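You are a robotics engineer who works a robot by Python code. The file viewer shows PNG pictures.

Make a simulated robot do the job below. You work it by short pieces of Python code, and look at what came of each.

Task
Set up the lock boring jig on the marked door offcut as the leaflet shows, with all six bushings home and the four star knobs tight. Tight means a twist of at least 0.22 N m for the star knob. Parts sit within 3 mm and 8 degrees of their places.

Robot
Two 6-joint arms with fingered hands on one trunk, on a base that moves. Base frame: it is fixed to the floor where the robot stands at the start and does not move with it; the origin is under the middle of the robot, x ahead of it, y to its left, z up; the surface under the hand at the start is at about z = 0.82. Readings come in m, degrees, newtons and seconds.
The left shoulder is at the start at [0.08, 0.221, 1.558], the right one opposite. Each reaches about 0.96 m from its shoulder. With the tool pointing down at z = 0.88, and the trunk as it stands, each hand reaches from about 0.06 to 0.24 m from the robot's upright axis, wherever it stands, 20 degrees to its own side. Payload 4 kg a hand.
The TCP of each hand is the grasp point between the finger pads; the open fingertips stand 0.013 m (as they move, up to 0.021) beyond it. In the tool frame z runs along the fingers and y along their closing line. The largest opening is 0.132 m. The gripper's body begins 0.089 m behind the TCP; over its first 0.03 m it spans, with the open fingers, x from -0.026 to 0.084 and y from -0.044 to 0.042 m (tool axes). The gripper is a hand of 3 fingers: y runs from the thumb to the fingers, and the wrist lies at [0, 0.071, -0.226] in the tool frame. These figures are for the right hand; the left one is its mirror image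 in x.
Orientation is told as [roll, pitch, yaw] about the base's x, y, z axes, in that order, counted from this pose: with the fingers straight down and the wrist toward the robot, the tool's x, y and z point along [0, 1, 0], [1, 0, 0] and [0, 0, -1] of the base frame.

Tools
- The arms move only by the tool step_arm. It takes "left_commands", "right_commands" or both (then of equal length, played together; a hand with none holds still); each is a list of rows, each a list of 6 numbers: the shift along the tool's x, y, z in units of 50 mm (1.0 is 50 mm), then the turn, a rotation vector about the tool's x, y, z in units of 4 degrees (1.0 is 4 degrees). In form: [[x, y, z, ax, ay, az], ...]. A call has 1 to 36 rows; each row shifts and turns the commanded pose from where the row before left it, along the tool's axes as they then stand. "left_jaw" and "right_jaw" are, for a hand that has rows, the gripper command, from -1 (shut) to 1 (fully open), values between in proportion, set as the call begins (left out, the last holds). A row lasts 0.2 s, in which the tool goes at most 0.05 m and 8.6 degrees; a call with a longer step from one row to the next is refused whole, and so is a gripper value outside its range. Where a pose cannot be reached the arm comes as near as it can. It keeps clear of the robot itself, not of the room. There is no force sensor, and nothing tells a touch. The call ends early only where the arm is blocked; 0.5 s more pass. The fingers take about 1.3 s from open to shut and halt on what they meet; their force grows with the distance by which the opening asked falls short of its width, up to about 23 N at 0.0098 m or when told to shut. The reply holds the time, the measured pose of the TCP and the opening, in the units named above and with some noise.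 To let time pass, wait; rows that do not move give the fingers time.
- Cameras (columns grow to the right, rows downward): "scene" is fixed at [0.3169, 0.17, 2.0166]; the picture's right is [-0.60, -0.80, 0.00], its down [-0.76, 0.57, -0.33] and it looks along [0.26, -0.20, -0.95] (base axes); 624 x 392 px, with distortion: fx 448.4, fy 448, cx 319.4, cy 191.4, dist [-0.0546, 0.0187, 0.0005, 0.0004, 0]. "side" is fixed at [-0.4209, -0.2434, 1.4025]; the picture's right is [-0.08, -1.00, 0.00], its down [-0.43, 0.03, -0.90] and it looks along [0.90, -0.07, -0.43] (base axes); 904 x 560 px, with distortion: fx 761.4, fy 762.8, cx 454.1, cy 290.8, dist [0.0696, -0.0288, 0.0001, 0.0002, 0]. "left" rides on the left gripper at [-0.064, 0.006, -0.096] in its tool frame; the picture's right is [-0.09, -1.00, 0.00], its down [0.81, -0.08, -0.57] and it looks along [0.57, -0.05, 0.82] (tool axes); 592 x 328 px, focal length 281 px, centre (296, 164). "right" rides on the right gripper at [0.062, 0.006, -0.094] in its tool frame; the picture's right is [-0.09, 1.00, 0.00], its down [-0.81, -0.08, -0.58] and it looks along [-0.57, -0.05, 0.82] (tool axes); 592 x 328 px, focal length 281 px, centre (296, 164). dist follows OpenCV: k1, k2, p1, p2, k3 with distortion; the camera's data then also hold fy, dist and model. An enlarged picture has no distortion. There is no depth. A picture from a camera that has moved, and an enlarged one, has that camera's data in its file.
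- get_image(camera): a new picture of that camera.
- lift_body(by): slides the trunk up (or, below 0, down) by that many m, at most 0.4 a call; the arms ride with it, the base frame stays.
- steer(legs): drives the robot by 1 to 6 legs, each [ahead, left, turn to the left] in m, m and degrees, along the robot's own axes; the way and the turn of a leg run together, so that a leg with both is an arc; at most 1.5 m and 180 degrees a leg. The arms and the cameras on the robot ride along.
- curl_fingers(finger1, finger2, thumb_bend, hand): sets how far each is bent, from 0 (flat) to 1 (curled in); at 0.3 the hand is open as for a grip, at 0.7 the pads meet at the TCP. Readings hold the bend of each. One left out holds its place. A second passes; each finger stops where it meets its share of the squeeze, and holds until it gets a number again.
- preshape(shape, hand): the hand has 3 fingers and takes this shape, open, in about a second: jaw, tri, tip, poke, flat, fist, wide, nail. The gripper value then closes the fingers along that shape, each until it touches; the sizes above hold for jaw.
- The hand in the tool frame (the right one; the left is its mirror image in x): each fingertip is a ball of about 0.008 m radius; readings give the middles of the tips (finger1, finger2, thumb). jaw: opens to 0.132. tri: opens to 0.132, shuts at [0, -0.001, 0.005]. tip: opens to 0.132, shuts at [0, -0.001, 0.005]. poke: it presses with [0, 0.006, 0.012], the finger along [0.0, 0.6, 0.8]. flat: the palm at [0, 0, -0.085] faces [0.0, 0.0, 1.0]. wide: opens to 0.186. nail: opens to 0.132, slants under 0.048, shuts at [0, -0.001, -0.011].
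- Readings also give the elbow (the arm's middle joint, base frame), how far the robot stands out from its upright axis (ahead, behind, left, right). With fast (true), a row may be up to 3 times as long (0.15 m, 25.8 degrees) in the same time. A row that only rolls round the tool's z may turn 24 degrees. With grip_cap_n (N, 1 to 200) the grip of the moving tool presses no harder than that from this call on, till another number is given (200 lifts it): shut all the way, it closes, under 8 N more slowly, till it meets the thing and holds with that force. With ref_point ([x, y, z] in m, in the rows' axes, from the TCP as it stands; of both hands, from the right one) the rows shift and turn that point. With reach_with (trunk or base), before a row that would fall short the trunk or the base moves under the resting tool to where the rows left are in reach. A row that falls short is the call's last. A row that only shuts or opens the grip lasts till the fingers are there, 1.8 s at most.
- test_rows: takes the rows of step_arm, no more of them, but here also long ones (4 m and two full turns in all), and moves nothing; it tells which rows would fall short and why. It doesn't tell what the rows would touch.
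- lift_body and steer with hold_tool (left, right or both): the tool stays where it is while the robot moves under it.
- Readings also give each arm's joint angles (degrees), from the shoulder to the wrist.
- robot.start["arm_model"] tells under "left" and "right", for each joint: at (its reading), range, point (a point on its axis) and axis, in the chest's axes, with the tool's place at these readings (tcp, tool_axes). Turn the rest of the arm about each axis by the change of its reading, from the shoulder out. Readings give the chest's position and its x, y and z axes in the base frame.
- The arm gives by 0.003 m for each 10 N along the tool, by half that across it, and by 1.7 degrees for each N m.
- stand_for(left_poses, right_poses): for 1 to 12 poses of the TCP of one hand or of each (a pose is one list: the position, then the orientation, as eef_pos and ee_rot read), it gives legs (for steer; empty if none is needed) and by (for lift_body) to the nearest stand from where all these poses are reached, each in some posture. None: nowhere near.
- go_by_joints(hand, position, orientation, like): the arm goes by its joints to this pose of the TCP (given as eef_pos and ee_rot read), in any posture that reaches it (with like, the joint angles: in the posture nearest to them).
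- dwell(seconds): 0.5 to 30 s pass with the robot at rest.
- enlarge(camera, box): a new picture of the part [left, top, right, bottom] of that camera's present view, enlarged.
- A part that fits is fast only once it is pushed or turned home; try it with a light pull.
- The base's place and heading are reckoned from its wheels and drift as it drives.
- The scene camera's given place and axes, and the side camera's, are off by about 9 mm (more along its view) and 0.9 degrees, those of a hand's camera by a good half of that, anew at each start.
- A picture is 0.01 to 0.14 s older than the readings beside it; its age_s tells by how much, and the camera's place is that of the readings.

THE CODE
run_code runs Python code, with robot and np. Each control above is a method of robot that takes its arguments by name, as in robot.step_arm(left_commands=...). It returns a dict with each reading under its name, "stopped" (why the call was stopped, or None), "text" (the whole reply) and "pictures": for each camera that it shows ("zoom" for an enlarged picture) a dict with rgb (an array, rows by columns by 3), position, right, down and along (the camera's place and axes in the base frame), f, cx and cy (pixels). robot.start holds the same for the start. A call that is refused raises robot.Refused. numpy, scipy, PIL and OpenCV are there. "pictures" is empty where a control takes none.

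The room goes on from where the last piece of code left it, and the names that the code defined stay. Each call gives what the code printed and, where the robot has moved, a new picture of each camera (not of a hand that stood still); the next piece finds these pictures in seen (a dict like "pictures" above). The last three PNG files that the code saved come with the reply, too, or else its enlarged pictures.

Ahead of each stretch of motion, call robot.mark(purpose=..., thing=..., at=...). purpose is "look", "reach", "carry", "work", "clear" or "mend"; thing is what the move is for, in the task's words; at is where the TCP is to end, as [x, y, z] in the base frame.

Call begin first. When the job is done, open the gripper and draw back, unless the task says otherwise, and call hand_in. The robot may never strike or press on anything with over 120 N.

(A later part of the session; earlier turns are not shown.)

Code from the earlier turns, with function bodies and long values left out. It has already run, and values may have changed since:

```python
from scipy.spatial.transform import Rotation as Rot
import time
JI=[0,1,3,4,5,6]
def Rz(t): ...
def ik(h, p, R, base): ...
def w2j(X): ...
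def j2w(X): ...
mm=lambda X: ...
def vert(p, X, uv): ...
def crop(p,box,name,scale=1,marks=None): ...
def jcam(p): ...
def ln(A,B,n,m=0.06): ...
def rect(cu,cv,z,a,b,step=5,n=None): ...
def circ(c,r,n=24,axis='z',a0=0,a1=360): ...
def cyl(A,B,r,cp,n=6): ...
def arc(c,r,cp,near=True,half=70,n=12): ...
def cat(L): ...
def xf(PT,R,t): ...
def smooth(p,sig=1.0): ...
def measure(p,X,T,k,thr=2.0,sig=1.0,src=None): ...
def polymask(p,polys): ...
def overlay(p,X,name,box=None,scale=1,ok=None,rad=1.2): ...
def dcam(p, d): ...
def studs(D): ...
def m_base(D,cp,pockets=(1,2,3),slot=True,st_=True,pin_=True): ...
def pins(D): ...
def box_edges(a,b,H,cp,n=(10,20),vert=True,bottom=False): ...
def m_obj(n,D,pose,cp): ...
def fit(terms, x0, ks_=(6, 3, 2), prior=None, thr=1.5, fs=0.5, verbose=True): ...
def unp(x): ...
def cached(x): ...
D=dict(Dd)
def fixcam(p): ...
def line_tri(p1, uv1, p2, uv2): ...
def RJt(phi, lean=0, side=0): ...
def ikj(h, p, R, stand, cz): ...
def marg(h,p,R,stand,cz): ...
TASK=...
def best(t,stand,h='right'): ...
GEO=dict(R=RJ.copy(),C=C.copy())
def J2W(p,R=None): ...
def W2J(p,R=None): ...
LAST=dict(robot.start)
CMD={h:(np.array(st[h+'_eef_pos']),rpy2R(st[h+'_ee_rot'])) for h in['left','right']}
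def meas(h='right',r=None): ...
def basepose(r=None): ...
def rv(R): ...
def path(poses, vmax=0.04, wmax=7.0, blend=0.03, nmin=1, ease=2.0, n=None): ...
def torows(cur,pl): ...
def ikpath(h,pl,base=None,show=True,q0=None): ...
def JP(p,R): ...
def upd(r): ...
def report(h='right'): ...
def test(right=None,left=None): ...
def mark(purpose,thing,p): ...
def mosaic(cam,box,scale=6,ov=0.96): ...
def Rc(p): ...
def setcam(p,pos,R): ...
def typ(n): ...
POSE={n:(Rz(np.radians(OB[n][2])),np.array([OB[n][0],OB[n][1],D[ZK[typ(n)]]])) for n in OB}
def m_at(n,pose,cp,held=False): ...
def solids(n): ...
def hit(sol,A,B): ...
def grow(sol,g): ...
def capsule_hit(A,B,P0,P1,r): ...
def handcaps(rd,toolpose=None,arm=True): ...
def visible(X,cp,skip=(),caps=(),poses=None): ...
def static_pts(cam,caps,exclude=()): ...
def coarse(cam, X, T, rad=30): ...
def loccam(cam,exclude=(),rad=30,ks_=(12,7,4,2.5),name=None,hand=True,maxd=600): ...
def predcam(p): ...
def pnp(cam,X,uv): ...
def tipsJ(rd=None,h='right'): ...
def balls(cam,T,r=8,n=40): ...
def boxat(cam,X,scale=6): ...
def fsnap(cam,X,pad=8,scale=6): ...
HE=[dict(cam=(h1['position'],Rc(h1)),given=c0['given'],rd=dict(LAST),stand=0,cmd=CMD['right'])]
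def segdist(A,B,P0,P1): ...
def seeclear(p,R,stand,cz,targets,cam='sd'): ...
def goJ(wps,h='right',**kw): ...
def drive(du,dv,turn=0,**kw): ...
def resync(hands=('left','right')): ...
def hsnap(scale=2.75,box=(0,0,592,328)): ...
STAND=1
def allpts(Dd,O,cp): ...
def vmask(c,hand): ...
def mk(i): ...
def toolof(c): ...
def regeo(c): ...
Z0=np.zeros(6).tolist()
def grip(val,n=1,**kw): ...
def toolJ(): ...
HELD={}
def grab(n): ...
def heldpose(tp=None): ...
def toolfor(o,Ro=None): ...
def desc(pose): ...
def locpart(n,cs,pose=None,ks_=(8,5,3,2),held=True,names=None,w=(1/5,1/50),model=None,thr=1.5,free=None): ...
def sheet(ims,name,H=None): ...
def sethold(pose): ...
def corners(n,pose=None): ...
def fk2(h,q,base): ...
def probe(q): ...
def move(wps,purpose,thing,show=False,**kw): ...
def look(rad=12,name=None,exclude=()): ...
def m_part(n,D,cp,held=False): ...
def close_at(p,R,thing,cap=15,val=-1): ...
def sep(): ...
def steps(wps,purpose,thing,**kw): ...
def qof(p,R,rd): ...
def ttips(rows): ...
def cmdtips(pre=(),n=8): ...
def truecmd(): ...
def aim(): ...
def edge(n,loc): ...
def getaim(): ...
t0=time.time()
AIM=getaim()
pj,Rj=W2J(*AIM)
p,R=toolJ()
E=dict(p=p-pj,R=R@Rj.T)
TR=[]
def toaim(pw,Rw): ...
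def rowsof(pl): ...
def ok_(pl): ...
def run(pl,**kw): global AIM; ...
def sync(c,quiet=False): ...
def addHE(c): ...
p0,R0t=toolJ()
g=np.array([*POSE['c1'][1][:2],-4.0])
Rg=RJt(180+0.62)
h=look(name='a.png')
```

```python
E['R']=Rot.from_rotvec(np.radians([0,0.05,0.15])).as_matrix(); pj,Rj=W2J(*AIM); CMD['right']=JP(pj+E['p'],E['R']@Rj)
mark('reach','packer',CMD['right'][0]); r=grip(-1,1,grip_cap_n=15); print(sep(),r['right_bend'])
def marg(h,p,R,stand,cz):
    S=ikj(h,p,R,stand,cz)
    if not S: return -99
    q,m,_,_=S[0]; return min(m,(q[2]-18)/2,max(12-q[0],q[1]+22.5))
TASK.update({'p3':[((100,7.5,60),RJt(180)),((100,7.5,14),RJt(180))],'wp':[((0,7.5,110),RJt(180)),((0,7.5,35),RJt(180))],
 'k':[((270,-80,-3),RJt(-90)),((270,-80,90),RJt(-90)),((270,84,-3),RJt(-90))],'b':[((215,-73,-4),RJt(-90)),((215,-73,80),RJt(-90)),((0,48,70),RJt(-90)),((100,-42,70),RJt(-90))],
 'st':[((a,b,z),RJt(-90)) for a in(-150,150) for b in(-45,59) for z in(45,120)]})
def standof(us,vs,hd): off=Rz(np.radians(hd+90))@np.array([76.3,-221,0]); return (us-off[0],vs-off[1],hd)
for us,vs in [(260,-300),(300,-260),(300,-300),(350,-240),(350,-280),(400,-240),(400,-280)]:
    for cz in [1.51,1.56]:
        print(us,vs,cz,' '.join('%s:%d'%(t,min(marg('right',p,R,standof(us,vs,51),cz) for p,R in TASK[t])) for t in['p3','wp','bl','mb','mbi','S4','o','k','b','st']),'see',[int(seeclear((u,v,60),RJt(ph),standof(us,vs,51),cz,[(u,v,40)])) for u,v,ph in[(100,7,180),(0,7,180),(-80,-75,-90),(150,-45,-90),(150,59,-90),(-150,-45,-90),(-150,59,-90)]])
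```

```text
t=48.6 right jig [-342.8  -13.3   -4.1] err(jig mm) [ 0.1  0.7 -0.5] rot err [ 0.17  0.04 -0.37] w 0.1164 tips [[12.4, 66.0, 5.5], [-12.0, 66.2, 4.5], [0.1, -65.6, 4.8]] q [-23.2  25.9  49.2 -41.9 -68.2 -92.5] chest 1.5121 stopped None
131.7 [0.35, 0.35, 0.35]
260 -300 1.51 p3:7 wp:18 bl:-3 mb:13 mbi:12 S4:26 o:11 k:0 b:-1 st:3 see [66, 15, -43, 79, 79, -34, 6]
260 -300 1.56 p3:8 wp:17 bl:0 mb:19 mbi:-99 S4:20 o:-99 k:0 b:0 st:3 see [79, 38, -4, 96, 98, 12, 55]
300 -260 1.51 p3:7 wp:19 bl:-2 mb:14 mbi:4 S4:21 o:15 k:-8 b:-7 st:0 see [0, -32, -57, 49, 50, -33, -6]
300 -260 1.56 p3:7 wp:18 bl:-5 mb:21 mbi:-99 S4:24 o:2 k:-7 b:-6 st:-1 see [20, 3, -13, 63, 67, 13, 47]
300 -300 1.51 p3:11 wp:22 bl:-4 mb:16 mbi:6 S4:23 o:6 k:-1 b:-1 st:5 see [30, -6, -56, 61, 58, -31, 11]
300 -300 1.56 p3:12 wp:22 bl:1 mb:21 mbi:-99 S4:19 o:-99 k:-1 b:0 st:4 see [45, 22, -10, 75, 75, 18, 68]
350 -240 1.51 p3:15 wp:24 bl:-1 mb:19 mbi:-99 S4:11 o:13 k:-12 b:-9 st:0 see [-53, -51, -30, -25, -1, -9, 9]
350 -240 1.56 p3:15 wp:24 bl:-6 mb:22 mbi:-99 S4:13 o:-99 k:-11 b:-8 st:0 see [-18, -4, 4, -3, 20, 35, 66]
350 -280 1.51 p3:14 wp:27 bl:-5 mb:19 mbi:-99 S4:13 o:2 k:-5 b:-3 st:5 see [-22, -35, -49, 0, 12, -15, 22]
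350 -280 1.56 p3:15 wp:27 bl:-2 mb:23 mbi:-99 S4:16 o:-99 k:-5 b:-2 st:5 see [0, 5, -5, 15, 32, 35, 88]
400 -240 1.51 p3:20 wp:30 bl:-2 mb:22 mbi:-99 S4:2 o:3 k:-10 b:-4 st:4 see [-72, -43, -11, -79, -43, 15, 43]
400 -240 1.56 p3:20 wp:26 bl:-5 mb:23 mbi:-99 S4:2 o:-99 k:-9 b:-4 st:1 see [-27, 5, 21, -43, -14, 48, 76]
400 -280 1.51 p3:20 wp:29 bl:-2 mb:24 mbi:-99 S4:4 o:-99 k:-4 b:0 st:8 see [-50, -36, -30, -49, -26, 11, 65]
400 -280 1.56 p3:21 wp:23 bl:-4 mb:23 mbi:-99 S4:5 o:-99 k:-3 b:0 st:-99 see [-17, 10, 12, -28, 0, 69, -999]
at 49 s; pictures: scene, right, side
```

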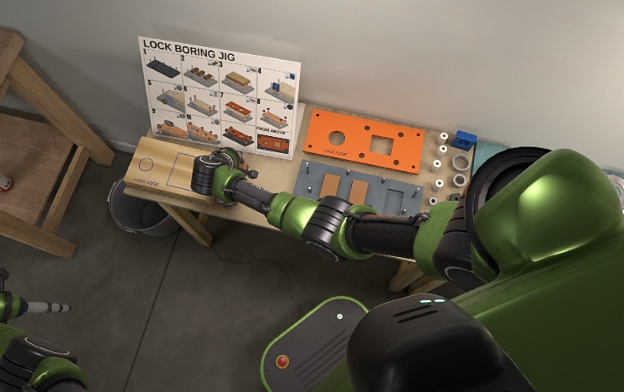

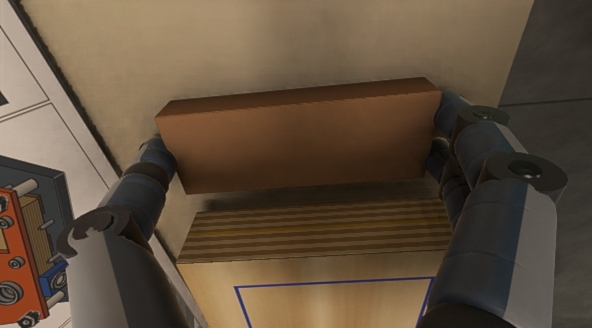

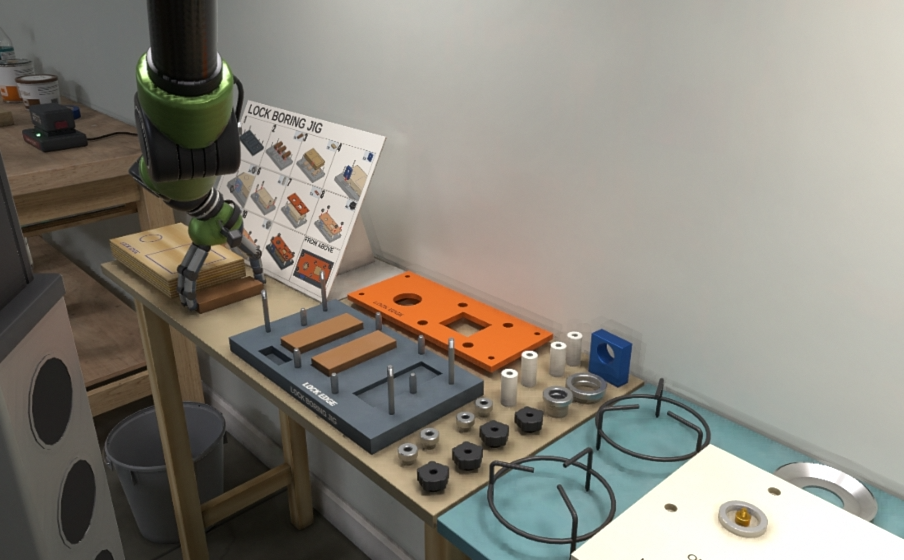

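```python
def basemove(du,dv,turn=0,lift=0,purpose='carry',thing=''):
    global AIM,STAND
    p,R=toolJ(); mark(purpose,thing,J2W(p+[du,dv,lift*1000]))
    if du or dv or turn: drive(du,dv,turn)
    if lift: r=robot.lift_body(by=lift); upd(r)
    AIM=getaim(); pj,Rj=W2J(*AIM); CMD['right']=JP(pj+E['p'],E['R']@Rj); CMD['left']=meas('left'); STAND+=1; report()
    if HELD: POSE[HELD['n']]=heldpose()
grab('c1'); p0,R0t=toolJ(); tp,tR=toolfor((100.0,7.41,104))
r=move([((p0[0]+5,p0[1],45),R0t),((-250,0,106),tR),((tp[0]-100,tp[1]+63,106),tR)],'carry','packer',vmax=0.03,blend=0.025,ease=2.5,show=True)
assert LAST['right_width']>0.11
basemove(100,-63,thing='packer')
h=look(rad=24); ph=locpart('c1',[h],names='b.png'); sethold(ph)
```

```text
right 17 rows; q min [ -23.  -15.   50.  -41.  -85. -144.] max [ 17.  26. 117. -23. -68. -94.] step 9.0 unreach 0
t=52.5 right jig [ -0.8  70.1 105.7] err(jig mm) [-0.3 -0.2 -0.3] rot err [ 0.07  0.14 -0.36] w 0.1157 tips [[12.4, 66.0, 5.5], [-12.0, 66.2, 4.5], [0.1, -65.6, 4.8]] q [  16.4  -15.8  117.8  -23.1  -68.8 -143.3] chest 1.5116 stopped None
legs [-0.1173 -0.0141]
time: 54.6 None [0.0825, 0.132, -0.0]
t=54.6 right jig [ 99.7   8.4 105.7] err(jig mm) [ 0.5  0.6 -0.1] rot err [-0.08 -0.05 -0.01] w 0.1158 tips [[12.4, 66.0, 5.5], [-12.0, 66.2, 4.5], [0.1, -65.6, 4.8]] q [  16.3  -15.7  117.8  -23.3  -69.1 -143.4] chest 1.5122 stopped None
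loccam n 573 inl 534 med 0.21 sd [0.05 0.05 0.05 0.18 0.21 0.12]
tool (vision) [ 98.64   7.78 104.6 ] y-heading 179.96 z [ 0.0039  0.0028 -1.    ] E [-0.11  0.69 -1.1 ] [ 0.08 -0.02  0.07]
c1 at [ 99.41   7.7  104.16] tilt/yaw(deg about u,v,z) [-0.34  0.5   0.2 ] ['67/79 med 0.25'] sd [0.03 0.09 0.06 2.53 1.45 1.23]
in hand [0.77 0.09 0.43] [179.5  -0.4   1.1]
at 55 s; pictures: scene, right, left, side, b.png
```

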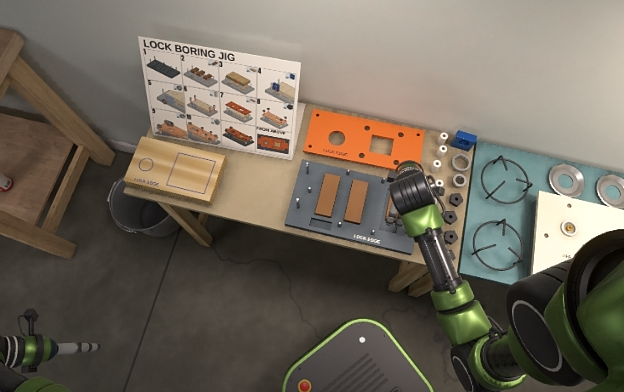

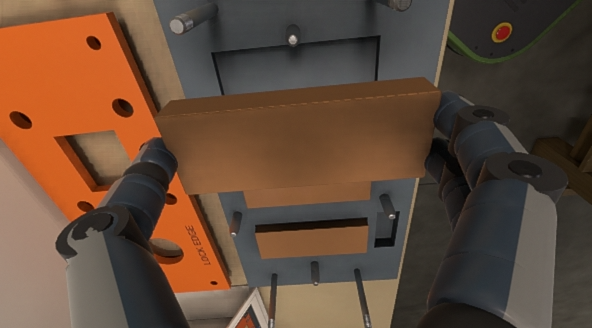

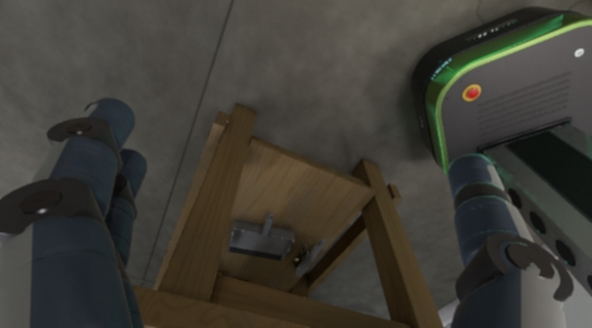

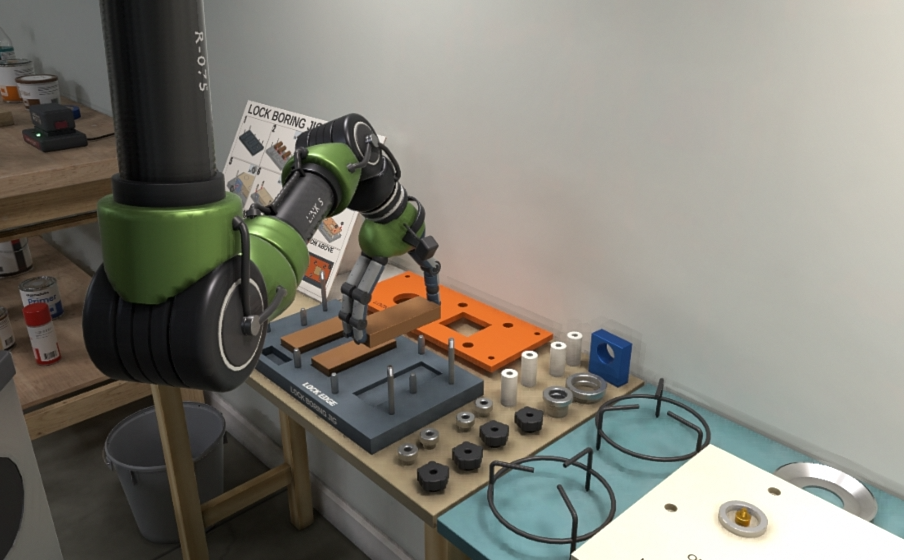

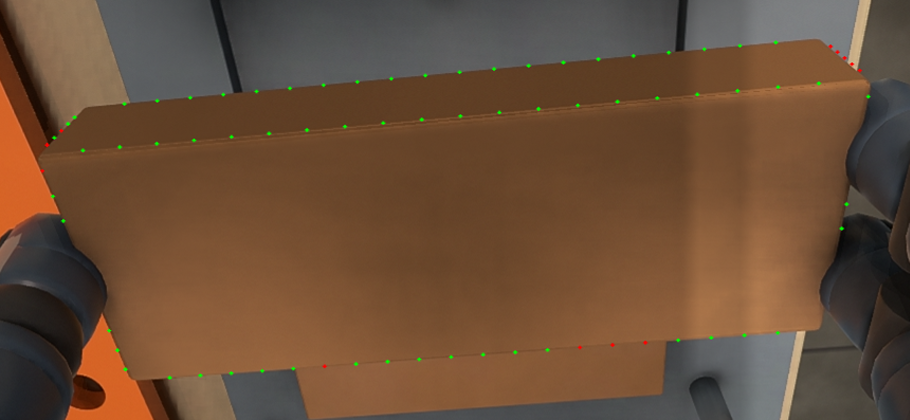

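```python
def move(wps,purpose,thing,show=False,settle=0,**kw):
    pk={k:kw.pop(k) for k in ['vmax','wmax','blend','nmin','ease','n'] if k in kw}
    pl=goJ(wps,**pk); pl+=[pl[-1]]*settle; ikpath('right',pl,show=show); ok_(pl); mark(purpose,thing,pl[-1][0]); r=run(pl,**kw)
    if HELD: POSE[HELD['n']]=heldpose()
    return r
r=move([toolfor((100.0,7.41,24.5))],'carry','packer',vmax=0.025,settle=1)
h=look(rad=0); s_=fsnap('side',corners('c1')); ph=locpart('c1',[h,s_],names='b.png'); sethold(ph)
```

```text
t=56.6 right jig [99.1  6.4 26.5] err(jig mm) [-0.1 -1.1  1.5] rot err [0.1  0.12 0.18] w 0.1158 tips [[12.4, 66.0, 5.5], [-12.0, 66.2, 4.5], [0.1, -65.6, 4.8]] q [  15.6  -15.5  104.3  -27.2  -57.2 -136.4] chest 1.5111 stopped None
loccam n 315 inl 285 med 0.19 sd [0.02 0.04 0.03 0.13 0.18 0.16]
tool (vision) [99.32  6.4  25.86] y-heading 179.96 z [ 0.0124  0.0129 -0.9998] E [-0.01 -0.41 -0.16] [ 0.31 -0.01  0.27]
c1 at [100.21   6.11  25.72] tilt/yaw(deg about u,v,z) [ 0.26 -0.06  0.2 ] ['65/76 med 0.26', '61/62 med 0.32'] sd [0.03 0.06 0.05 0.86 1.13 0.64]
in hand [0.89 0.29 0.15] [179.5  -0.4   1. ]
at 57 s; pictures: scene, right, side, b.png
```

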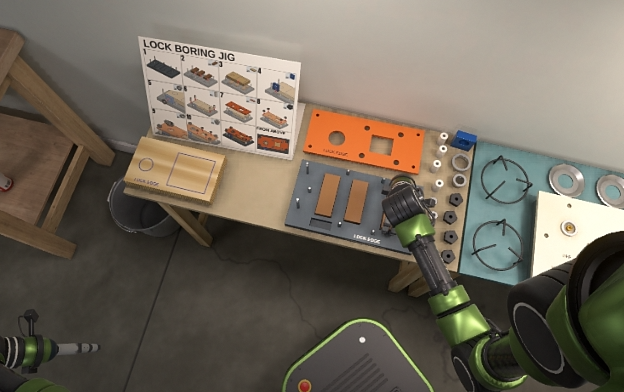

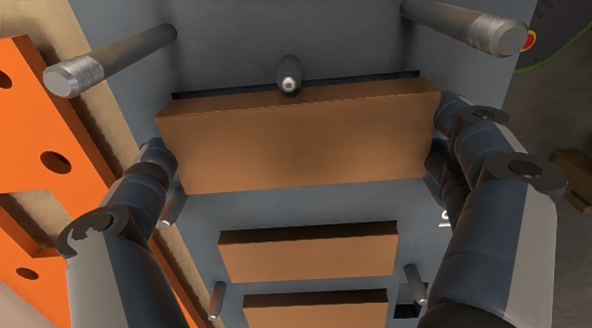

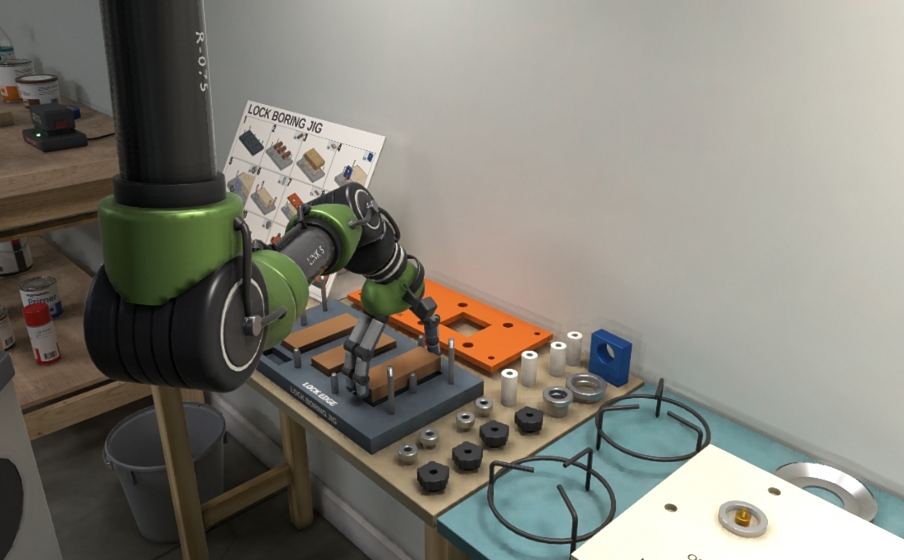

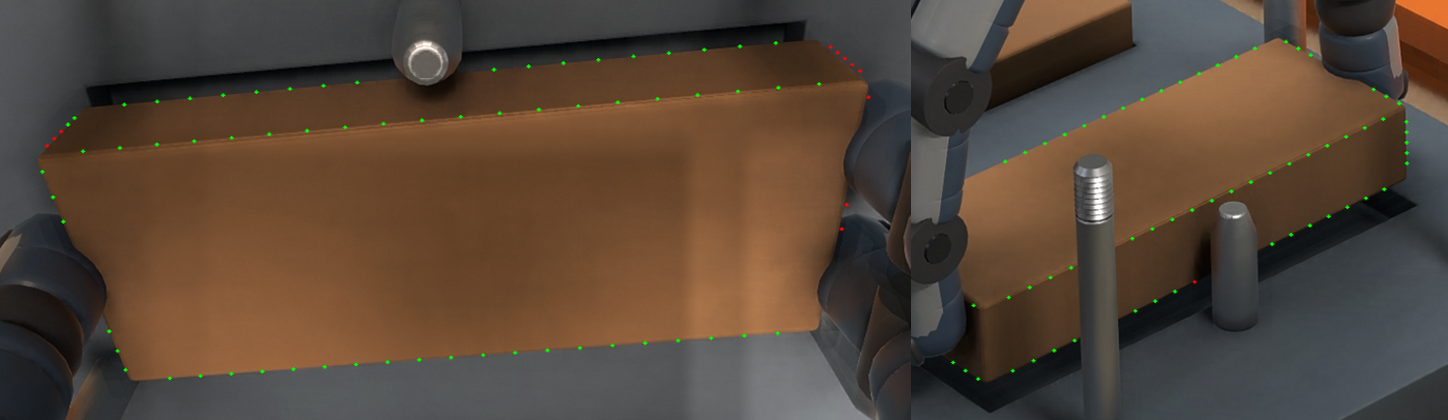

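```python
r=steps([toolfor((100.0,7.2,23.2)),toolfor((100.0,7.2,21))]+[toolfor((100.0,7.2,21))]*2,'carry','packer')
h=look(rad=0); s_=fsnap('side',corners('c1')); ph=locpart('c1',[h,s_],names='b.png'); sethold(ph)
print(edge('c1',[(-22,-60,-18.8),(-22,60,-18.8),(22,-60,-18.8),(22,60,-18.8)]))
```

```text
t=57.4 right jig [98.6  7.5 20.6] err(jig mm) [-0.5 -0.  -0.6] rot err [-0.38 -0.25 -0.22] w 0.1158 tips [[12.4, 66.0, 5.5], [-12.0, 66.2, 4.5], [0.1, -65.6, 4.8]] q [  15.8  -14.9  103.1  -27.2  -57.2 -136.1] chest 1.5111 stopped None
loccam n 293 inl 276 med 0.19 sd [0.02 0.03 0.02 0.13 0.14 0.14]
tool (vision) [99.74  8.08 20.94] y-heading 179.46 z [ 0.0159  0.0042 -0.9999] E [ 0.62  0.18 -0.36] [ 0.08 -0.28 -0.02]
c1 at [100.63   7.76  20.78] tilt/yaw(deg about u,v,z) [-0.19 -0.31 -0.31] ['66/76 med 0.16', '57/57 med 0.36'] sd [0.03 0.07 0.05 0.97 1.14 0.68]
in hand [0.89 0.31 0.17] [179.6  -0.4   0.9]
[[ 78.4051 -52.1844   2.0565]
 [ 79.0577  67.8133   1.6701]
 [122.4038 -52.4229   2.2953]
 [123.0564  67.5747   1.9089]]
at 57 s; pictures: scene, right, side, b.png
```

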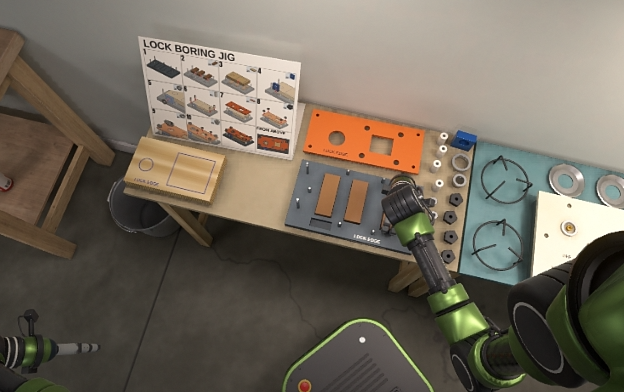

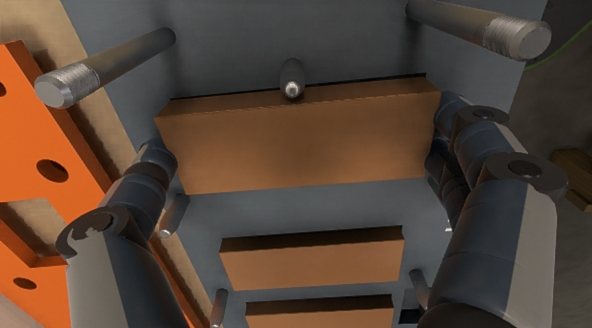

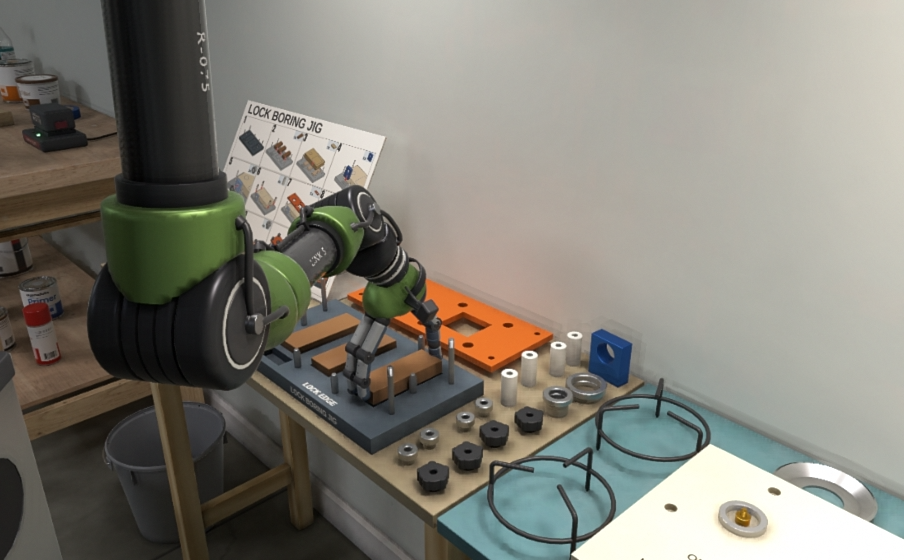

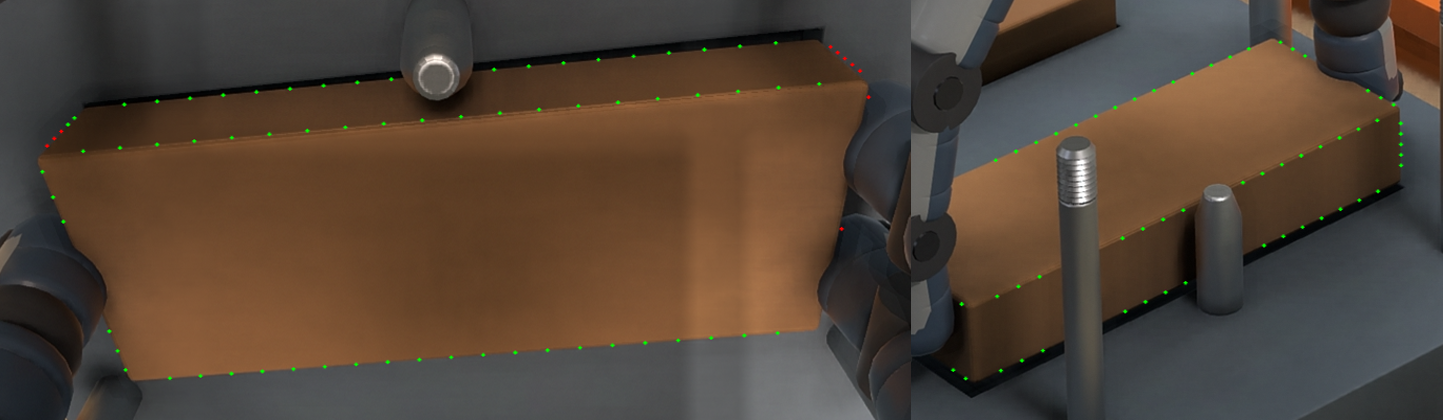

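```python
def qik(pose,base,q0):
    S=ik('right',pose[0],pose[1],base); return min(S,key=lambda a:np.abs(a[0]-q0).sum())[0]
for e in TR:
    if e['vis'] is None: continue
    Q=np.array([qik(a,e['base'],e['q']) for a in e['aims']]); qv=qik(e['vis'],e['base'],e['q'])
    print('last steps\n',np.diff(Q,axis=0)[-5:].round(2),'\n vis-aim',(qv-Q[-1]).round(2),'read-aim',(e['q']-Q[-1]).round(2), 'start aim',Q[0].round(2),'end',Q[-1].round(2), e['q'])
```

```text
last steps
 [[ -1.37   4.96  -9.21  -0.58   2.54   3.7 ]
 [ -1.15   5.5  -10.66  -0.73   3.33   4.16]
 [ -0.56   4.23 -11.63  -1.22   5.36   5.27]
 [ -0.     1.82  -7.7   -1.29   4.46   4.04]
 [ -0.     0.83  -2.98  -0.57   1.61   1.54]] 
 vis-aim [ 0.15  0.49 -0.72  0.28 -0.12 -0.51] read-aim [-0.4  -0.55  1.3  -0.03 -0.78 -0.07] start aim [  -4.04  -13.25  100.54  -35.49  -66.37 -116.34] end [-22.8   26.55  47.8  -41.87 -67.52 -92.53] [-23.2  26.   49.1 -41.9 -68.3 -92.6]
last steps
 [[ 4.11 -2.47  2.33  1.69  2.18 -3.45]
 [ 4.53 -2.22  1.99  2.01  2.34 -3.89]
 [ 4.95 -1.91  1.64  2.39  2.42 -4.4 ]
 [ 3.16 -0.98  0.82  1.64  1.45 -2.9 ]
 [ 1.09 -0.3   0.24  0.58  0.48 -1.01]] 
 vis-aim [ 15.04 -16.64  10.77   8.33  10.59 -13.55] read-aim [ 0.24 -0.27  0.28  0.09  0.21 -0.22] start aim [-22.96  26.79  47.51 -41.89 -67.58 -92.36] end [  16.06  -15.43  117.52  -23.39  -69.31 -143.18] [  16.3  -15.7  117.8  -23.3  -69.1 -143.4]
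last steps
 [[-0.12 -0.06 -3.29 -0.89  2.98  1.68]
 [-0.12  0.12 -3.44 -1.    2.93  1.78]
 [-0.09  0.21 -2.68 -0.84  2.16  1.41]
 [-0.03  0.09 -0.91 -0.3   0.72  0.49]
 [ 0.    0.    0.    0.    0.    0.  ]] 
 vis-aim [-0.15 -0.22  0.08 -0.24  0.39  0.08] read-aim [-0.35 -0.36  0.37 -0.14  0.18  0.14] start aim [  16.41  -15.26  117.41  -23.25  -69.21 -143.49] end [  15.95  -15.14  103.93  -27.06  -57.38 -136.54] [  15.6  -15.5  104.3  -27.2  -57.2 -136.4]
last steps
 [[ 0.21  0.33 -0.64  0.17  0.12  0.06]
 [ 0.    0.05 -0.41 -0.11  0.32  0.2 ]
 [ 0.    0.    0.    0.    0.    0.  ]
 [ 0.    0.    0.    0.    0.    0.  ]] 
 vis-aim [-0.1   0.04 -0.11 -0.34 -0.08  0.13] read-aim [-0.34 -0.13  0.21 -0.19 -0.26  0.16] start aim [  15.93  -15.14  103.94  -27.07  -57.38 -136.52] end [  16.14  -14.77  102.89  -27.01  -56.94 -136.26] [  15.8  -14.9  103.1  -27.2  -57.2 -136.1]
at 57 s; pictures: none, as the robot has not moved
```

```python
r=steps([toolfor((100.0,7.4,20.4)),toolfor((100.0,7.4,20.0)),toolfor((100.0,7.4,18.8)),toolfor((100.0,7.4,17.2))]+[toolfor((100.0,7.4,17.2))]*2,'carry','packer')
h=look(rad=0); ph=locpart('c1',[h],held=False,names='b.png'); sethold(ph)
print(edge('c1',[(-22,-60,-18.8),(-22,60,-18.8),(22,-60,-18.8),(22,60,-18.8)]))
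```

```text
t=58.7 right jig [97.7  7.3 17.6] err(jig mm) [-1.4 -0.4  0.2] rot err [0.17 0.3  0.26] w 0.1158 tips [[12.4, 66.0, 5.5], [-12.0, 66.2, 4.5], [0.1, -65.6, 4.8]] q [  15.9  -15.2  102.6  -27.1  -55.7 -135.9] chest 1.5111 stopped None
loccam n 284 inl 260 med 0.18 sd [0.02 0.03 0.02 0.13 0.13 0.14]
tool (vision) [98.7   7.7  17.22] y-heading 179.96 z [ 0.0065  0.0108 -0.9999] E [ 0.2   0.16 -0.51] [ 0.27 -0.05  0.16]
c1 at [99.28  7.85 16.47] tilt/yaw(deg about u,v,z) [0.02 0.55 0.3 ] ['56/57 med 0.15'] sd [0.03 0.12 0.06 2.77 1.49 1.64]
in hand [ 0.58 -0.15  0.75] [179.4  -0.5   1.4]
[[ 77.4155 -52.2597  -2.1309]
 [ 76.7856  67.7386  -2.0954]
 [121.4128 -52.0287  -2.5532]
 [120.7829  67.9697  -2.5176]]
at 59 s; pictures: scene, right, side, b.png
```

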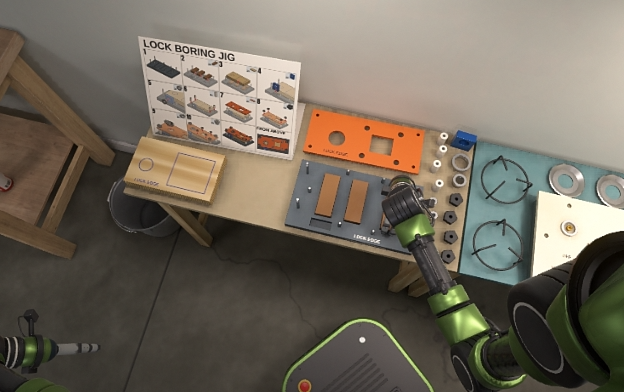

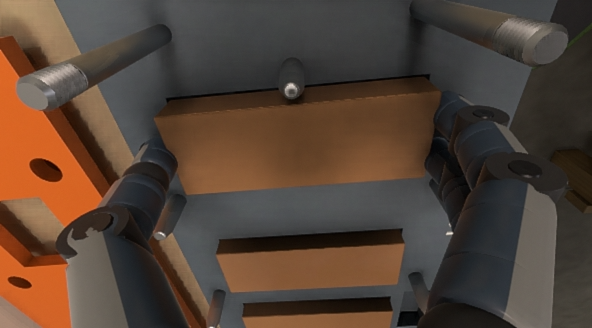

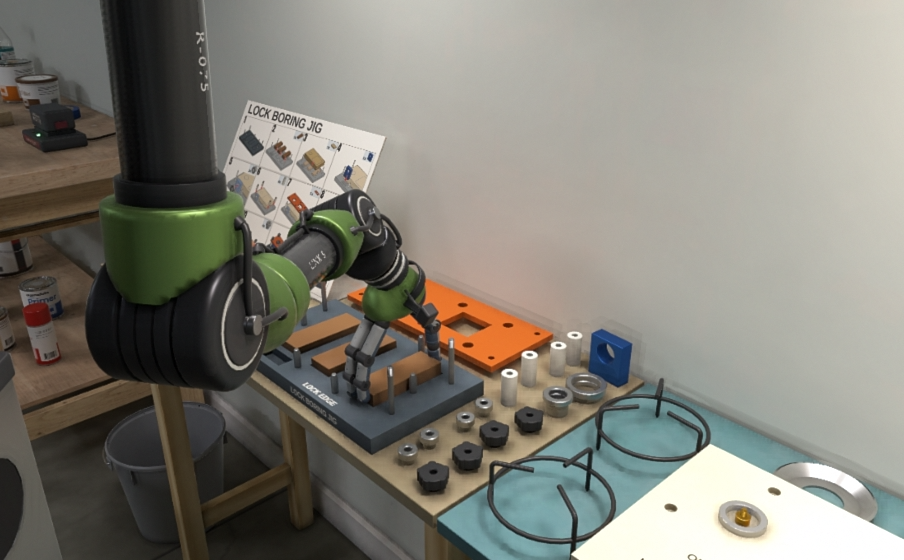

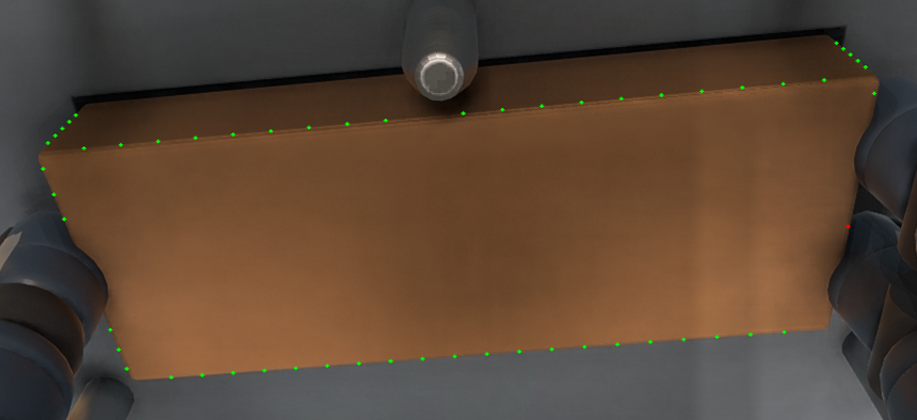

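```python
p0,R0t=toolJ()
r=steps([(p0+[0.3,-0.1,-1.6],R0t),(p0+[0.5,-0.2,-3.2],R0t),(p0+[0.5,-0.2,-3.2],R0t)],'carry','packer')
mark('clear','packer',CMD['right'][0]); r=grip(1,1); HELD.clear()
h=look(rad=0,exclude=('c1',)); POSE['c1']=locpart('c1',[h],(np.eye(3),np.array([99.6,7.6,11.3])),held=False,names='b.png')
for hd in [25,10]:
  for us,vs in [(200,-300),(250,-260),(250,-300),(300,-260),(300,-300),(350,-270)]:
    for cz in [1.51,1.55]:
        print(hd,us,vs,cz,' '.join('%s:%d'%(t,min(marg('right',p,R,standof(us,vs,hd),cz) for p,R in TASK[t])) for t in['wp','bl','mb','mbi','S4','o','k','b','st']),'see',[int(seeclear((u,v,60),RJt(ph),standof(us,vs,hd),cz,[(u,v,40)])) for u,v,ph in[(0,7,180),(-80,-75,-90),(150,-45,-90),(150,59,-90),(-150,-45,-90),(-150,59,-90)]])
for us,vs in [(0,-260),(-40,-280),(-80,-295),(-120,-295)]:
    print(us,vs,[int(marg('right',(-508.5,-21.7,z),RJt(180),standof(us,vs,51),1.51)) for z in(5,110)])
```

```text
t=59.5 right jig [98.5  8.2 14.9] err(jig mm) [-0.7  0.7  0.8] rot err [-0.02  0.07 -0.02] w 0.1138 tips [[12.4, 66.0, 5.5], [-12.0, 66.2, 4.5], [0.4, -65.9, 3.8]] q [  16.   -15.1  102.1  -27.2  -55.3 -135.7] chest 1.5111 stopped None
t=60.9 right jig [100.4   8.1  15.1] err(jig mm) [1.2 0.6 1. ] rot err [-0.02  0.07  0.08] w 0.1318 tips [[12.4, 73.9, 4.7], [-11.6, 74.7, 5.0], [-0.4, -76.3, 3.8]] q [  16.1  -15.1  102.   -27.2  -55.2 -135.9] chest 1.5111 stopped None
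loccam n 279 inl 255 med 0.18 sd [0.02 0.03 0.02 0.13 0.13 0.14]
tool (vision) [99.41  8.29 14.25] y-heading 179.96 z [ 0.0065  0.011  -0.9999] E [ 0.41  0.96 -0.27] [ 0.28 -0.05  0.16]
c1 at [100.31   8.15  11.1 ] tilt/yaw(deg about u,v,z) [0.03 0.56 0.03] ['62/66 med 0.21'] sd [0.04 0.1  0.06 2.64 1.68 1.52]
25 200 -300 1.51 wp:27 bl:0 mb:8 mbi:18 S4:26 o:15 k:-2 b:1 st:3 see [58, -6, 99, 96, -19, 16]
25 200 -300 1.55 wp:27 bl:-4 mb:14 mbi:6 S4:21 o:8 k:2 b:1 st:3 see [72, 15, 108, 108, 10, 47]
25 250 -260 1.51 wp:33 bl:-2 mb:10 mbi:12 S4:24 o:19 k:-5 b:-7 st:-2 see [-7, -58, 85, 81, -44, -12]
25 250 -260 1.55 wp:37 bl:-4 mb:15 mbi:-99 S4:25 o:12 k:-5 b:-6 st:-2 see [14, -22, 98, 96, -6, 25]
25 250 -300 1.51 wp:33 bl:-3 mb:12 mbi:13 S4:26 o:12 k:0 b:0 st:3 see [21, -38, 84, 82, -33, 7]
25 250 -300 1.55 wp:33 bl:-3 mb:17 mbi:-99 S4:21 o:-1 k:0 b:0 st:3 see [38, -10, 96, 97, 2, 44]
25 300 -260 1.51 wp:33 bl:-2 mb:14 mbi:4 S4:21 o:15 k:-8 b:-7 st:7 see [-32, -57, 49, 50, -33, -6]
25 300 -260 1.55 wp:34 bl:-3 mb:19 mbi:-99 S4:24 o:6 k:-7 b:-7 st:7 see [-4, -22, 60, 63, 3, 35]
25 300 -300 1.51 wp:36 bl:-4 mb:16 mbi:6 S4:23 o:6 k:-1 b:-1 st:5 see [-6, -56, 61, 58, -31, 11]
25 300 -300 1.55 wp:32 bl:-1 mb:21 mbi:-99 S4:21 o:-99 k:-1 b:0 st:4 see [15, -20, 72, 71, 8, 55]
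25 350 -270 1.51 wp:33 bl:-3 mb:19 mbi:-99 S4:13 o:6 k:-7 b:5 st:16 see [-40, -46, -5, 9, -15, 18]
25 350 -270 1.55 wp:30 bl:-2 mb:24 mbi:-99 S4:15 o:-99 k:-6 b:5 st:12 see [-7, -13, 6, 24, 23, 67]
10 200 -300 1.51 wp:32 bl:0 mb:8 mbi:9 S4:26 o:16 k:-2 b:1 st:3 see [58, -6, 99, 96, -19, 16]
10 200 -300 1.55 wp:36 bl:-4 mb:14 mbi:6 S4:21 o:8 k:2 b:1 st:3 see [72, 15, 108, 108, 10, 47]
10 250 -260 1.51 wp:33 bl:-2 mb:10 mbi:4 S4:24 o:19 k:-5 b:-7 st:9 see [-7, -58, 85, 81, -44, -12]
10 250 -260 1.55 wp:37 bl:-4 mb:15 mbi:-99 S4:25 o:12 k:-5 b:-6 st:9 see [14, -22, 98, 96, -6, 25]
10 250 -300 1.51 wp:37 bl:-3 mb:12 mbi:12 S4:26 o:12 k:0 b:0 st:8 see [21, -38, 84, 82, -33, 7]
10 250 -300 1.55 wp:35 bl:-3 mb:17 mbi:-99 S4:21 o:-1 k:0 b:0 st:8 see [38, -10, 96, 97, 2, 44]
10 300 -260 1.51 wp:33 bl:-2 mb:14 mbi:4 S4:21 o:15 k:-8 b:6 st:15 see [-32, -57, 49, 50, -33, -6]
10 300 -260 1.55 wp:34 bl:-3 mb:19 mbi:-99 S4:24 o:6 k:-7 b:6 st:15 see [-4, -22, 60, 63, 3, 35]
10 300 -300 1.51 wp:36 bl:-4 mb:16 mbi:6 S4:23 o:6 k:-1 b:5 st:19 see [-6, -56, 61, 58, -31, 11]
10 300 -300 1.55 wp:32 bl:-1 mb:21 mbi:-99 S4:21 o:-99 k:-1 b:5 st:16 see [15, -20, 72, 71, 8, 55]
10 350 -270 1.51 wp:33 bl:-3 mb:19 mbi:-99 S4:13 o:6 k:4 b:20 st:18 see [-40, -46, -5, 9, -15, 18]
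10 350 -270 1.55 wp:30 bl:-2 mb:24 mbi:-99 S4:15 o:-99 k:4 b:20 st:12 see [-7, -13, 6, 24, 23, 67]
0 -260 [13, 26]
-40 -280 [19, 30]
-80 -295 [23, 32]
-120 -295 [28, 31]
at 61 s; pictures: scene, right, side, b.png
```

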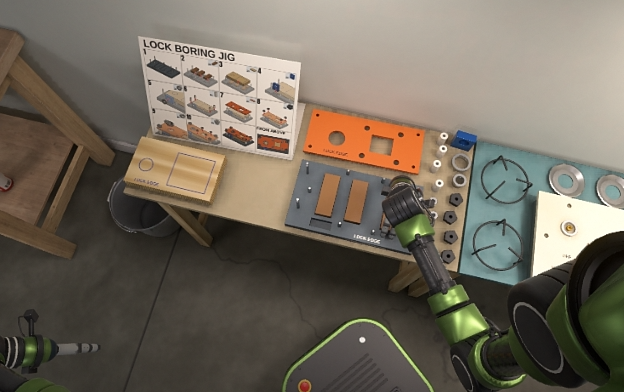

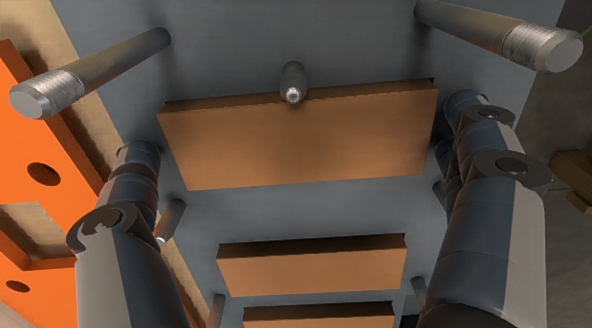

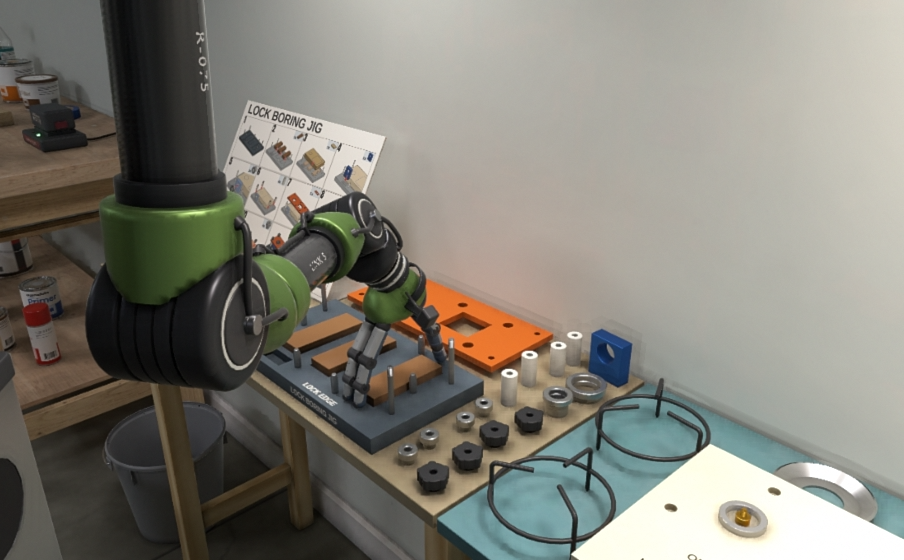

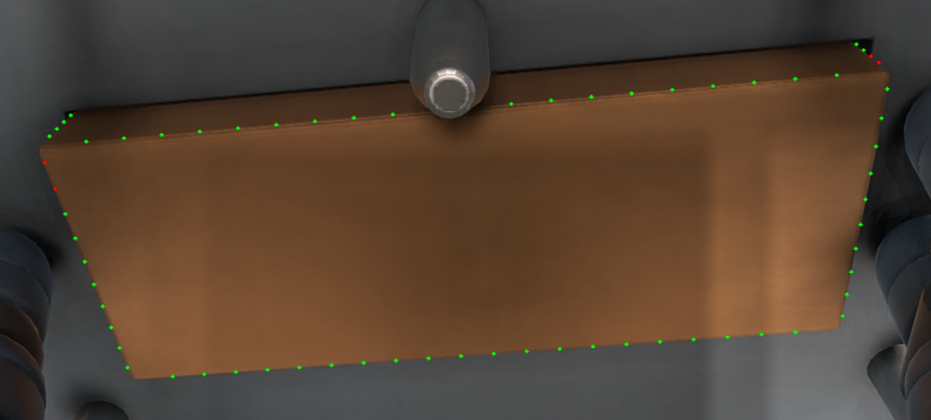

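```python
POSE['c1']=(np.eye(3),np.array([100.3,8.1,11.3]))
def qq(p,R,stand,cz):
    S=ikj('right',p,R,stand,cz); return S[0][0].round(0) if S else None
for us,vs,hd,cz in [(300,-290,15,1.51),(250,-290,15,1.51)]:
    S_=standof(us,vs,hd); print(S_)
    for t in ['bl','mbi','k','b']:
        for p,R in TASK[t]: print(t,p,qq(p,R,S_,cz))
    for lean in(20,30,45,60):
        print('lean',lean,qq((264,260,27),RJt(-95,lean),S_,cz),qq((-80,-75,37),RJt(-90,lean),S_,cz),'| +90:',qq((264,260,27),RJt(85,lean),S_,cz),qq((-80,-75,37),RJt(90,lean),S_,cz))
```

```text
(np.float64(106.27828553143826), np.float64(-420.899149513513), 15)
bl (264, 260, 27) [ 20.   4.  74.  61. -52.  43.]
bl (264, 240, 130) [ 20.  -2.  98.  52. -62.  61.]
bl (-80, -75, 130) [-65. -10. 107. -34. -48. 164.]
bl (-80, -75, 37) [-65.  -8.  89. -45. -36. 179.]
mbi (-80, -140, 29) [ -89.   12.   30. -110.  -73. -129.]
mbi (-80, -90, 29) [ -80.   10.   34. -117.  -67. -128.]
k (270, -80, -3) [ 26. -24. 106.  39. -91.  76.]
k (270, -80, 90) [  26.  -26.  123.   40. -102.   86.]
k (270, 84, -3) [ 21.   0.  85.  40. -90.  82.]
b (215, -73, -4) [ 11. -24. 106.  40. -81.  88.]
b (215, -73, 80) [ 11. -25. 121.  40. -92.  96.]
b (0, 48, 70) [-19.   4.  93.  34. -74. 121.]
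b (100, -42, 70) [-13. -16. 112.  36. -78. 116.]
lean 20 [ 19.  15.  69.  45. -70.  73.] [-51.  -6.  96.   2. -46. 148.] | +90: [  2.  19.  64. -43. -81. -59.] [ -58.   15.   71.  -30. -119.  -16.]
lean 30 [ 20.   9.  73.  49. -63.  63.] [-57.  -8.  95. -15. -40. 158.] | +90: [  1.  13.  69. -47. -75. -51.] [ -62.   14.   69.  -35. -117.   -8.]
lean 45 [ 20.   4.  74.  61. -52.  43.] [-65.  -8.  89. -45. -36. 179.] | +90: [ -0.   7.  71. -56. -65. -34.] [ -68.   14.   62.  -43. -116.    5.]
lean 60 [ 21.   1.  68.  83. -45.  13.] [ -71.   -7.   79.  -76.  -40. -159.] | +90: [ -2.   4.  67. -71. -57. -10.] [ -73.   18.   48.  -49. -114.   21.]
(np.float64(56.27828553143826), np.float64(-420.899149513513), 15)
bl (264, 260, 27) [ 27.   5.  72.  62. -58.  39.]
bl (264, 240, 130) [ 28.  -1.  96.  54. -68.  56.]
bl (-80, -75, 130) [-63. -18. 113. -33. -46. 163.]
bl (-80, -75, 37) [-63. -16.  95. -45. -34. 178.]
mbi (-80, -140, 29) [ -91.    2.   45. -107.  -73. -134.]
mbi (-80, -90, 29) [ -81.   -0.   47. -115.  -66. -131.]
k (270, -80, -3) [ 38. -22. 105.  37. -99.  67.]
k (270, -80, 90) [  38.  -24.  121.   39. -111.   77.]
k (270, 84, -3) [ 29.   1.  83.  39. -95.  76.]
b (215, -73, -4) [ 24. -23. 105.  39. -90.  78.]
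b (215, -73, 80) [  24.  -25.  121.   40. -100.   86.]
b (0, 48, 70) [-13.   0.  97.  35. -78. 116.]
b (100, -42, 70) [ -3. -19. 115.  38. -83. 107.]
lean 20 [ 25.  16.  67.  46. -74.  68.] [-47. -13. 102.   6. -46. 142.] | +90: [  8.  17.  66. -43. -77. -64.] [ -56.    7.   81.  -32. -120.  -20.]
lean 30 [ 26.  11.  71.  50. -67.  58.] [-53. -15. 101. -11. -39. 153.] | +90: [  8.  11.  71. -46. -70. -55.] [ -61.    6.   80.  -37. -118.  -11.]
lean 45 [ 27.   5.  72.  62. -58.  39.] [-63. -16.  95. -45. -34. 178.] | +90: [  7.   5.  74. -55. -59. -38.] [ -67.    6.   74.  -45. -117.    2.]
lean 60 [ 29.   3.  66.  81. -53.  12.] [ -71.  -14.   86.  -76.  -39. -158.] | +90: [  6.   2.  69. -72. -50. -13.] [ -72.    8.   62.  -51. -117.   17.]
at 61 s; pictures: none, as the robot has not moved
```

```python
TASK['bl']=[((264,260,27),RJt(-95,38)),((264,240,130),RJt(-95,38)),((-80,-75,130),RJt(-90,38)),((-80,-75,37),RJt(-90,38))]
TASK['lb']=[((270,200,-3),RJt(-130)),((270,200,80),RJt(-130)),((-80,-3,70),RJt(-90))]
def marg(h,p,R,stand,cz,br=0):
    S=ikj(h,p,R,stand,cz)
    if not S: return -99
    q,m,_,_=S[br]; return min(m,(q[2]-18)/2,max(12-q[0],q[1]+22.5))
def yawrange(u,v,z,stand,cz,lim=2):
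    ph=np.arange(-260,260,4); out=[]; cur=[]; pq=None
    for a in ph:
        S=ikj('right',(u,v,z),RJt(a),stand,cz); g=bool(S) and marg('right',(u,v,z),RJt(a),stand,cz)>lim
        if g and cur and abs(S[0][0][5]-pq)>60: out.append(cur); cur=[]
        if g: cur.append(a); pq=S[0][0][5]
        elif cur: out.append(cur); cur=[]
    if cur: out.append(cur)
    return max(((c[-1]-c[0],c[0],c[-1]) for c in out),default=(0,0,0))
for us,vs,hd in [(200,-340,20),(250,-340,20),(200,-380,20),(250,-380,15),(160,-360,20)]:
    S_=standof(us,vs,hd); print(np.round(S_))
    for cz in [1.46,1.51,1.58]:
        print('  ',cz,' '.join('%s:%d'%(t,min(marg('right',p,R,S_,cz,1 if t=='mbi' else 0) for p,R in TASK[t])) for t in['wp','bl','mb','mbi','S4','o','k','b','lb','st']),'see',[int(seeclear((u,v,60),RJt(ph),S_,cz,[(u,v,40)])) for u,v,ph in[(0,7,180),(-80,-75,-90),(150,-45,-90),(150,59,-90),(-150,-45,-90),(-150,59,-90)]],'yaw',[int(yawrange(u,v,80,S_,cz)[0]) for u,v in studs(D).values()])
```

```text
[  18. -487.   20.]
   1.46 wp:25 bl:20 mb:5 mbi:27 S4:27 o:16 k:-7 b:0 lb:23 st:4 see [75, 6, 82, 80, -17, 9] yaw [88, 80, 100, 88]
   1.51 wp:27 bl:19 mb:11 mbi:18 S4:21 o:7 k:0 b:7 lb:17 st:9 see [83, 18, 96, 96, 2, 37] yaw [104, 92, 120, 96]
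   1.58 wp:27 bl:4 mb:5 mbi:-99 S4:9 o:-99 k:8 b:7 lb:-99 st:9 see [108, 55, 112, 117, 53, 96] yaw [132, 112, 116, 120]
[  68. -487.   20.]
   1.46 wp:30 bl:26 mb:8 mbi:24 S4:27 o:13 k:-1 b:5 lb:25 st:9 see [39, -26, 66, 66, -41, -6] yaw [96, 80, 112, 84]
   1.51 wp:34 bl:21 mb:14 mbi:14 S4:22 o:-99 k:5 b:5 lb:19 st:9 see [47, -14, 83, 85, -14, 29] yaw [108, 96, 128, 96]
   1.58 wp:30 bl:7 mb:9 mbi:-99 S4:9 o:-99 k:6 b:6 lb:3 st:9 see [78, 31, 104, 110, 47, 103] yaw [344, 112, 84, 120]
[  18. -527.   20.]
   1.46 wp:22 bl:20 mb:8 mbi:26 S4:22 o:6 k:-5 b:1 lb:17 st:4 see [95, 27, 81, 82, 4, 30] yaw [92, 84, 108, 88]
   1.51 wp:24 bl:13 mb:12 mbi:18 S4:15 o:-99 k:0 b:8 lb:9 st:10 see [103, 39, 95, 99, 24, 59] yaw [108, 96, 136, 100]
   1.58 wp:24 bl:-99 mb:-99 mbi:-99 S4:-99 o:-99 k:8 b:13 lb:-99 st:11 see [127, 73, 111, 120, 72, 125] yaw [344, 112, 88, 128]
[  56. -511.   15.]
   1.46 wp:27 bl:22 mb:11 mbi:23 S4:22 o:-99 k:0 b:7 lb:19 st:9 see [62, -4, 67, 70, -18, 17] yaw [100, 84, 124, 92]
   1.51 wp:31 bl:15 mb:15 mbi:13 S4:15 o:-99 k:6 b:11 lb:11 st:15 see [70, 8, 83, 88, 7, 56] yaw [116, 96, 100, 104]
   1.58 wp:27 bl:-99 mb:-99 mbi:-99 S4:-99 o:-99 k:11 b:12 lb:-99 st:0 see [99, 50, 104, 114, 67, 143] yaw [124, 116, 64, 132]
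[ -22. -507.   20.]
   1.46 wp:18 bl:18 mb:5 mbi:28 S4:24 o:14 k:-10 b:-3 lb:19 st:0 see [113, 47, 91, 90, 17, 37] yaw [88, 80, 100, 88]
   1.51 wp:20 bl:14 mb:11 mbi:20 S4:18 o:3 k:-4 b:3 lb:11 st:6 see [125, 59, 102, 104, 33, 61] yaw [104, 84, 120, 100]
   1.58 wp:20 bl:-99 mb:-99 mbi:-99 S4:-99 o:-99 k:5 b:12 lb:-99 st:13 see [144, 90, 116, 123, 75, 113] yaw [128, 116, 128, 124]
at 61 s; pictures: none, as the robot has not moved
```

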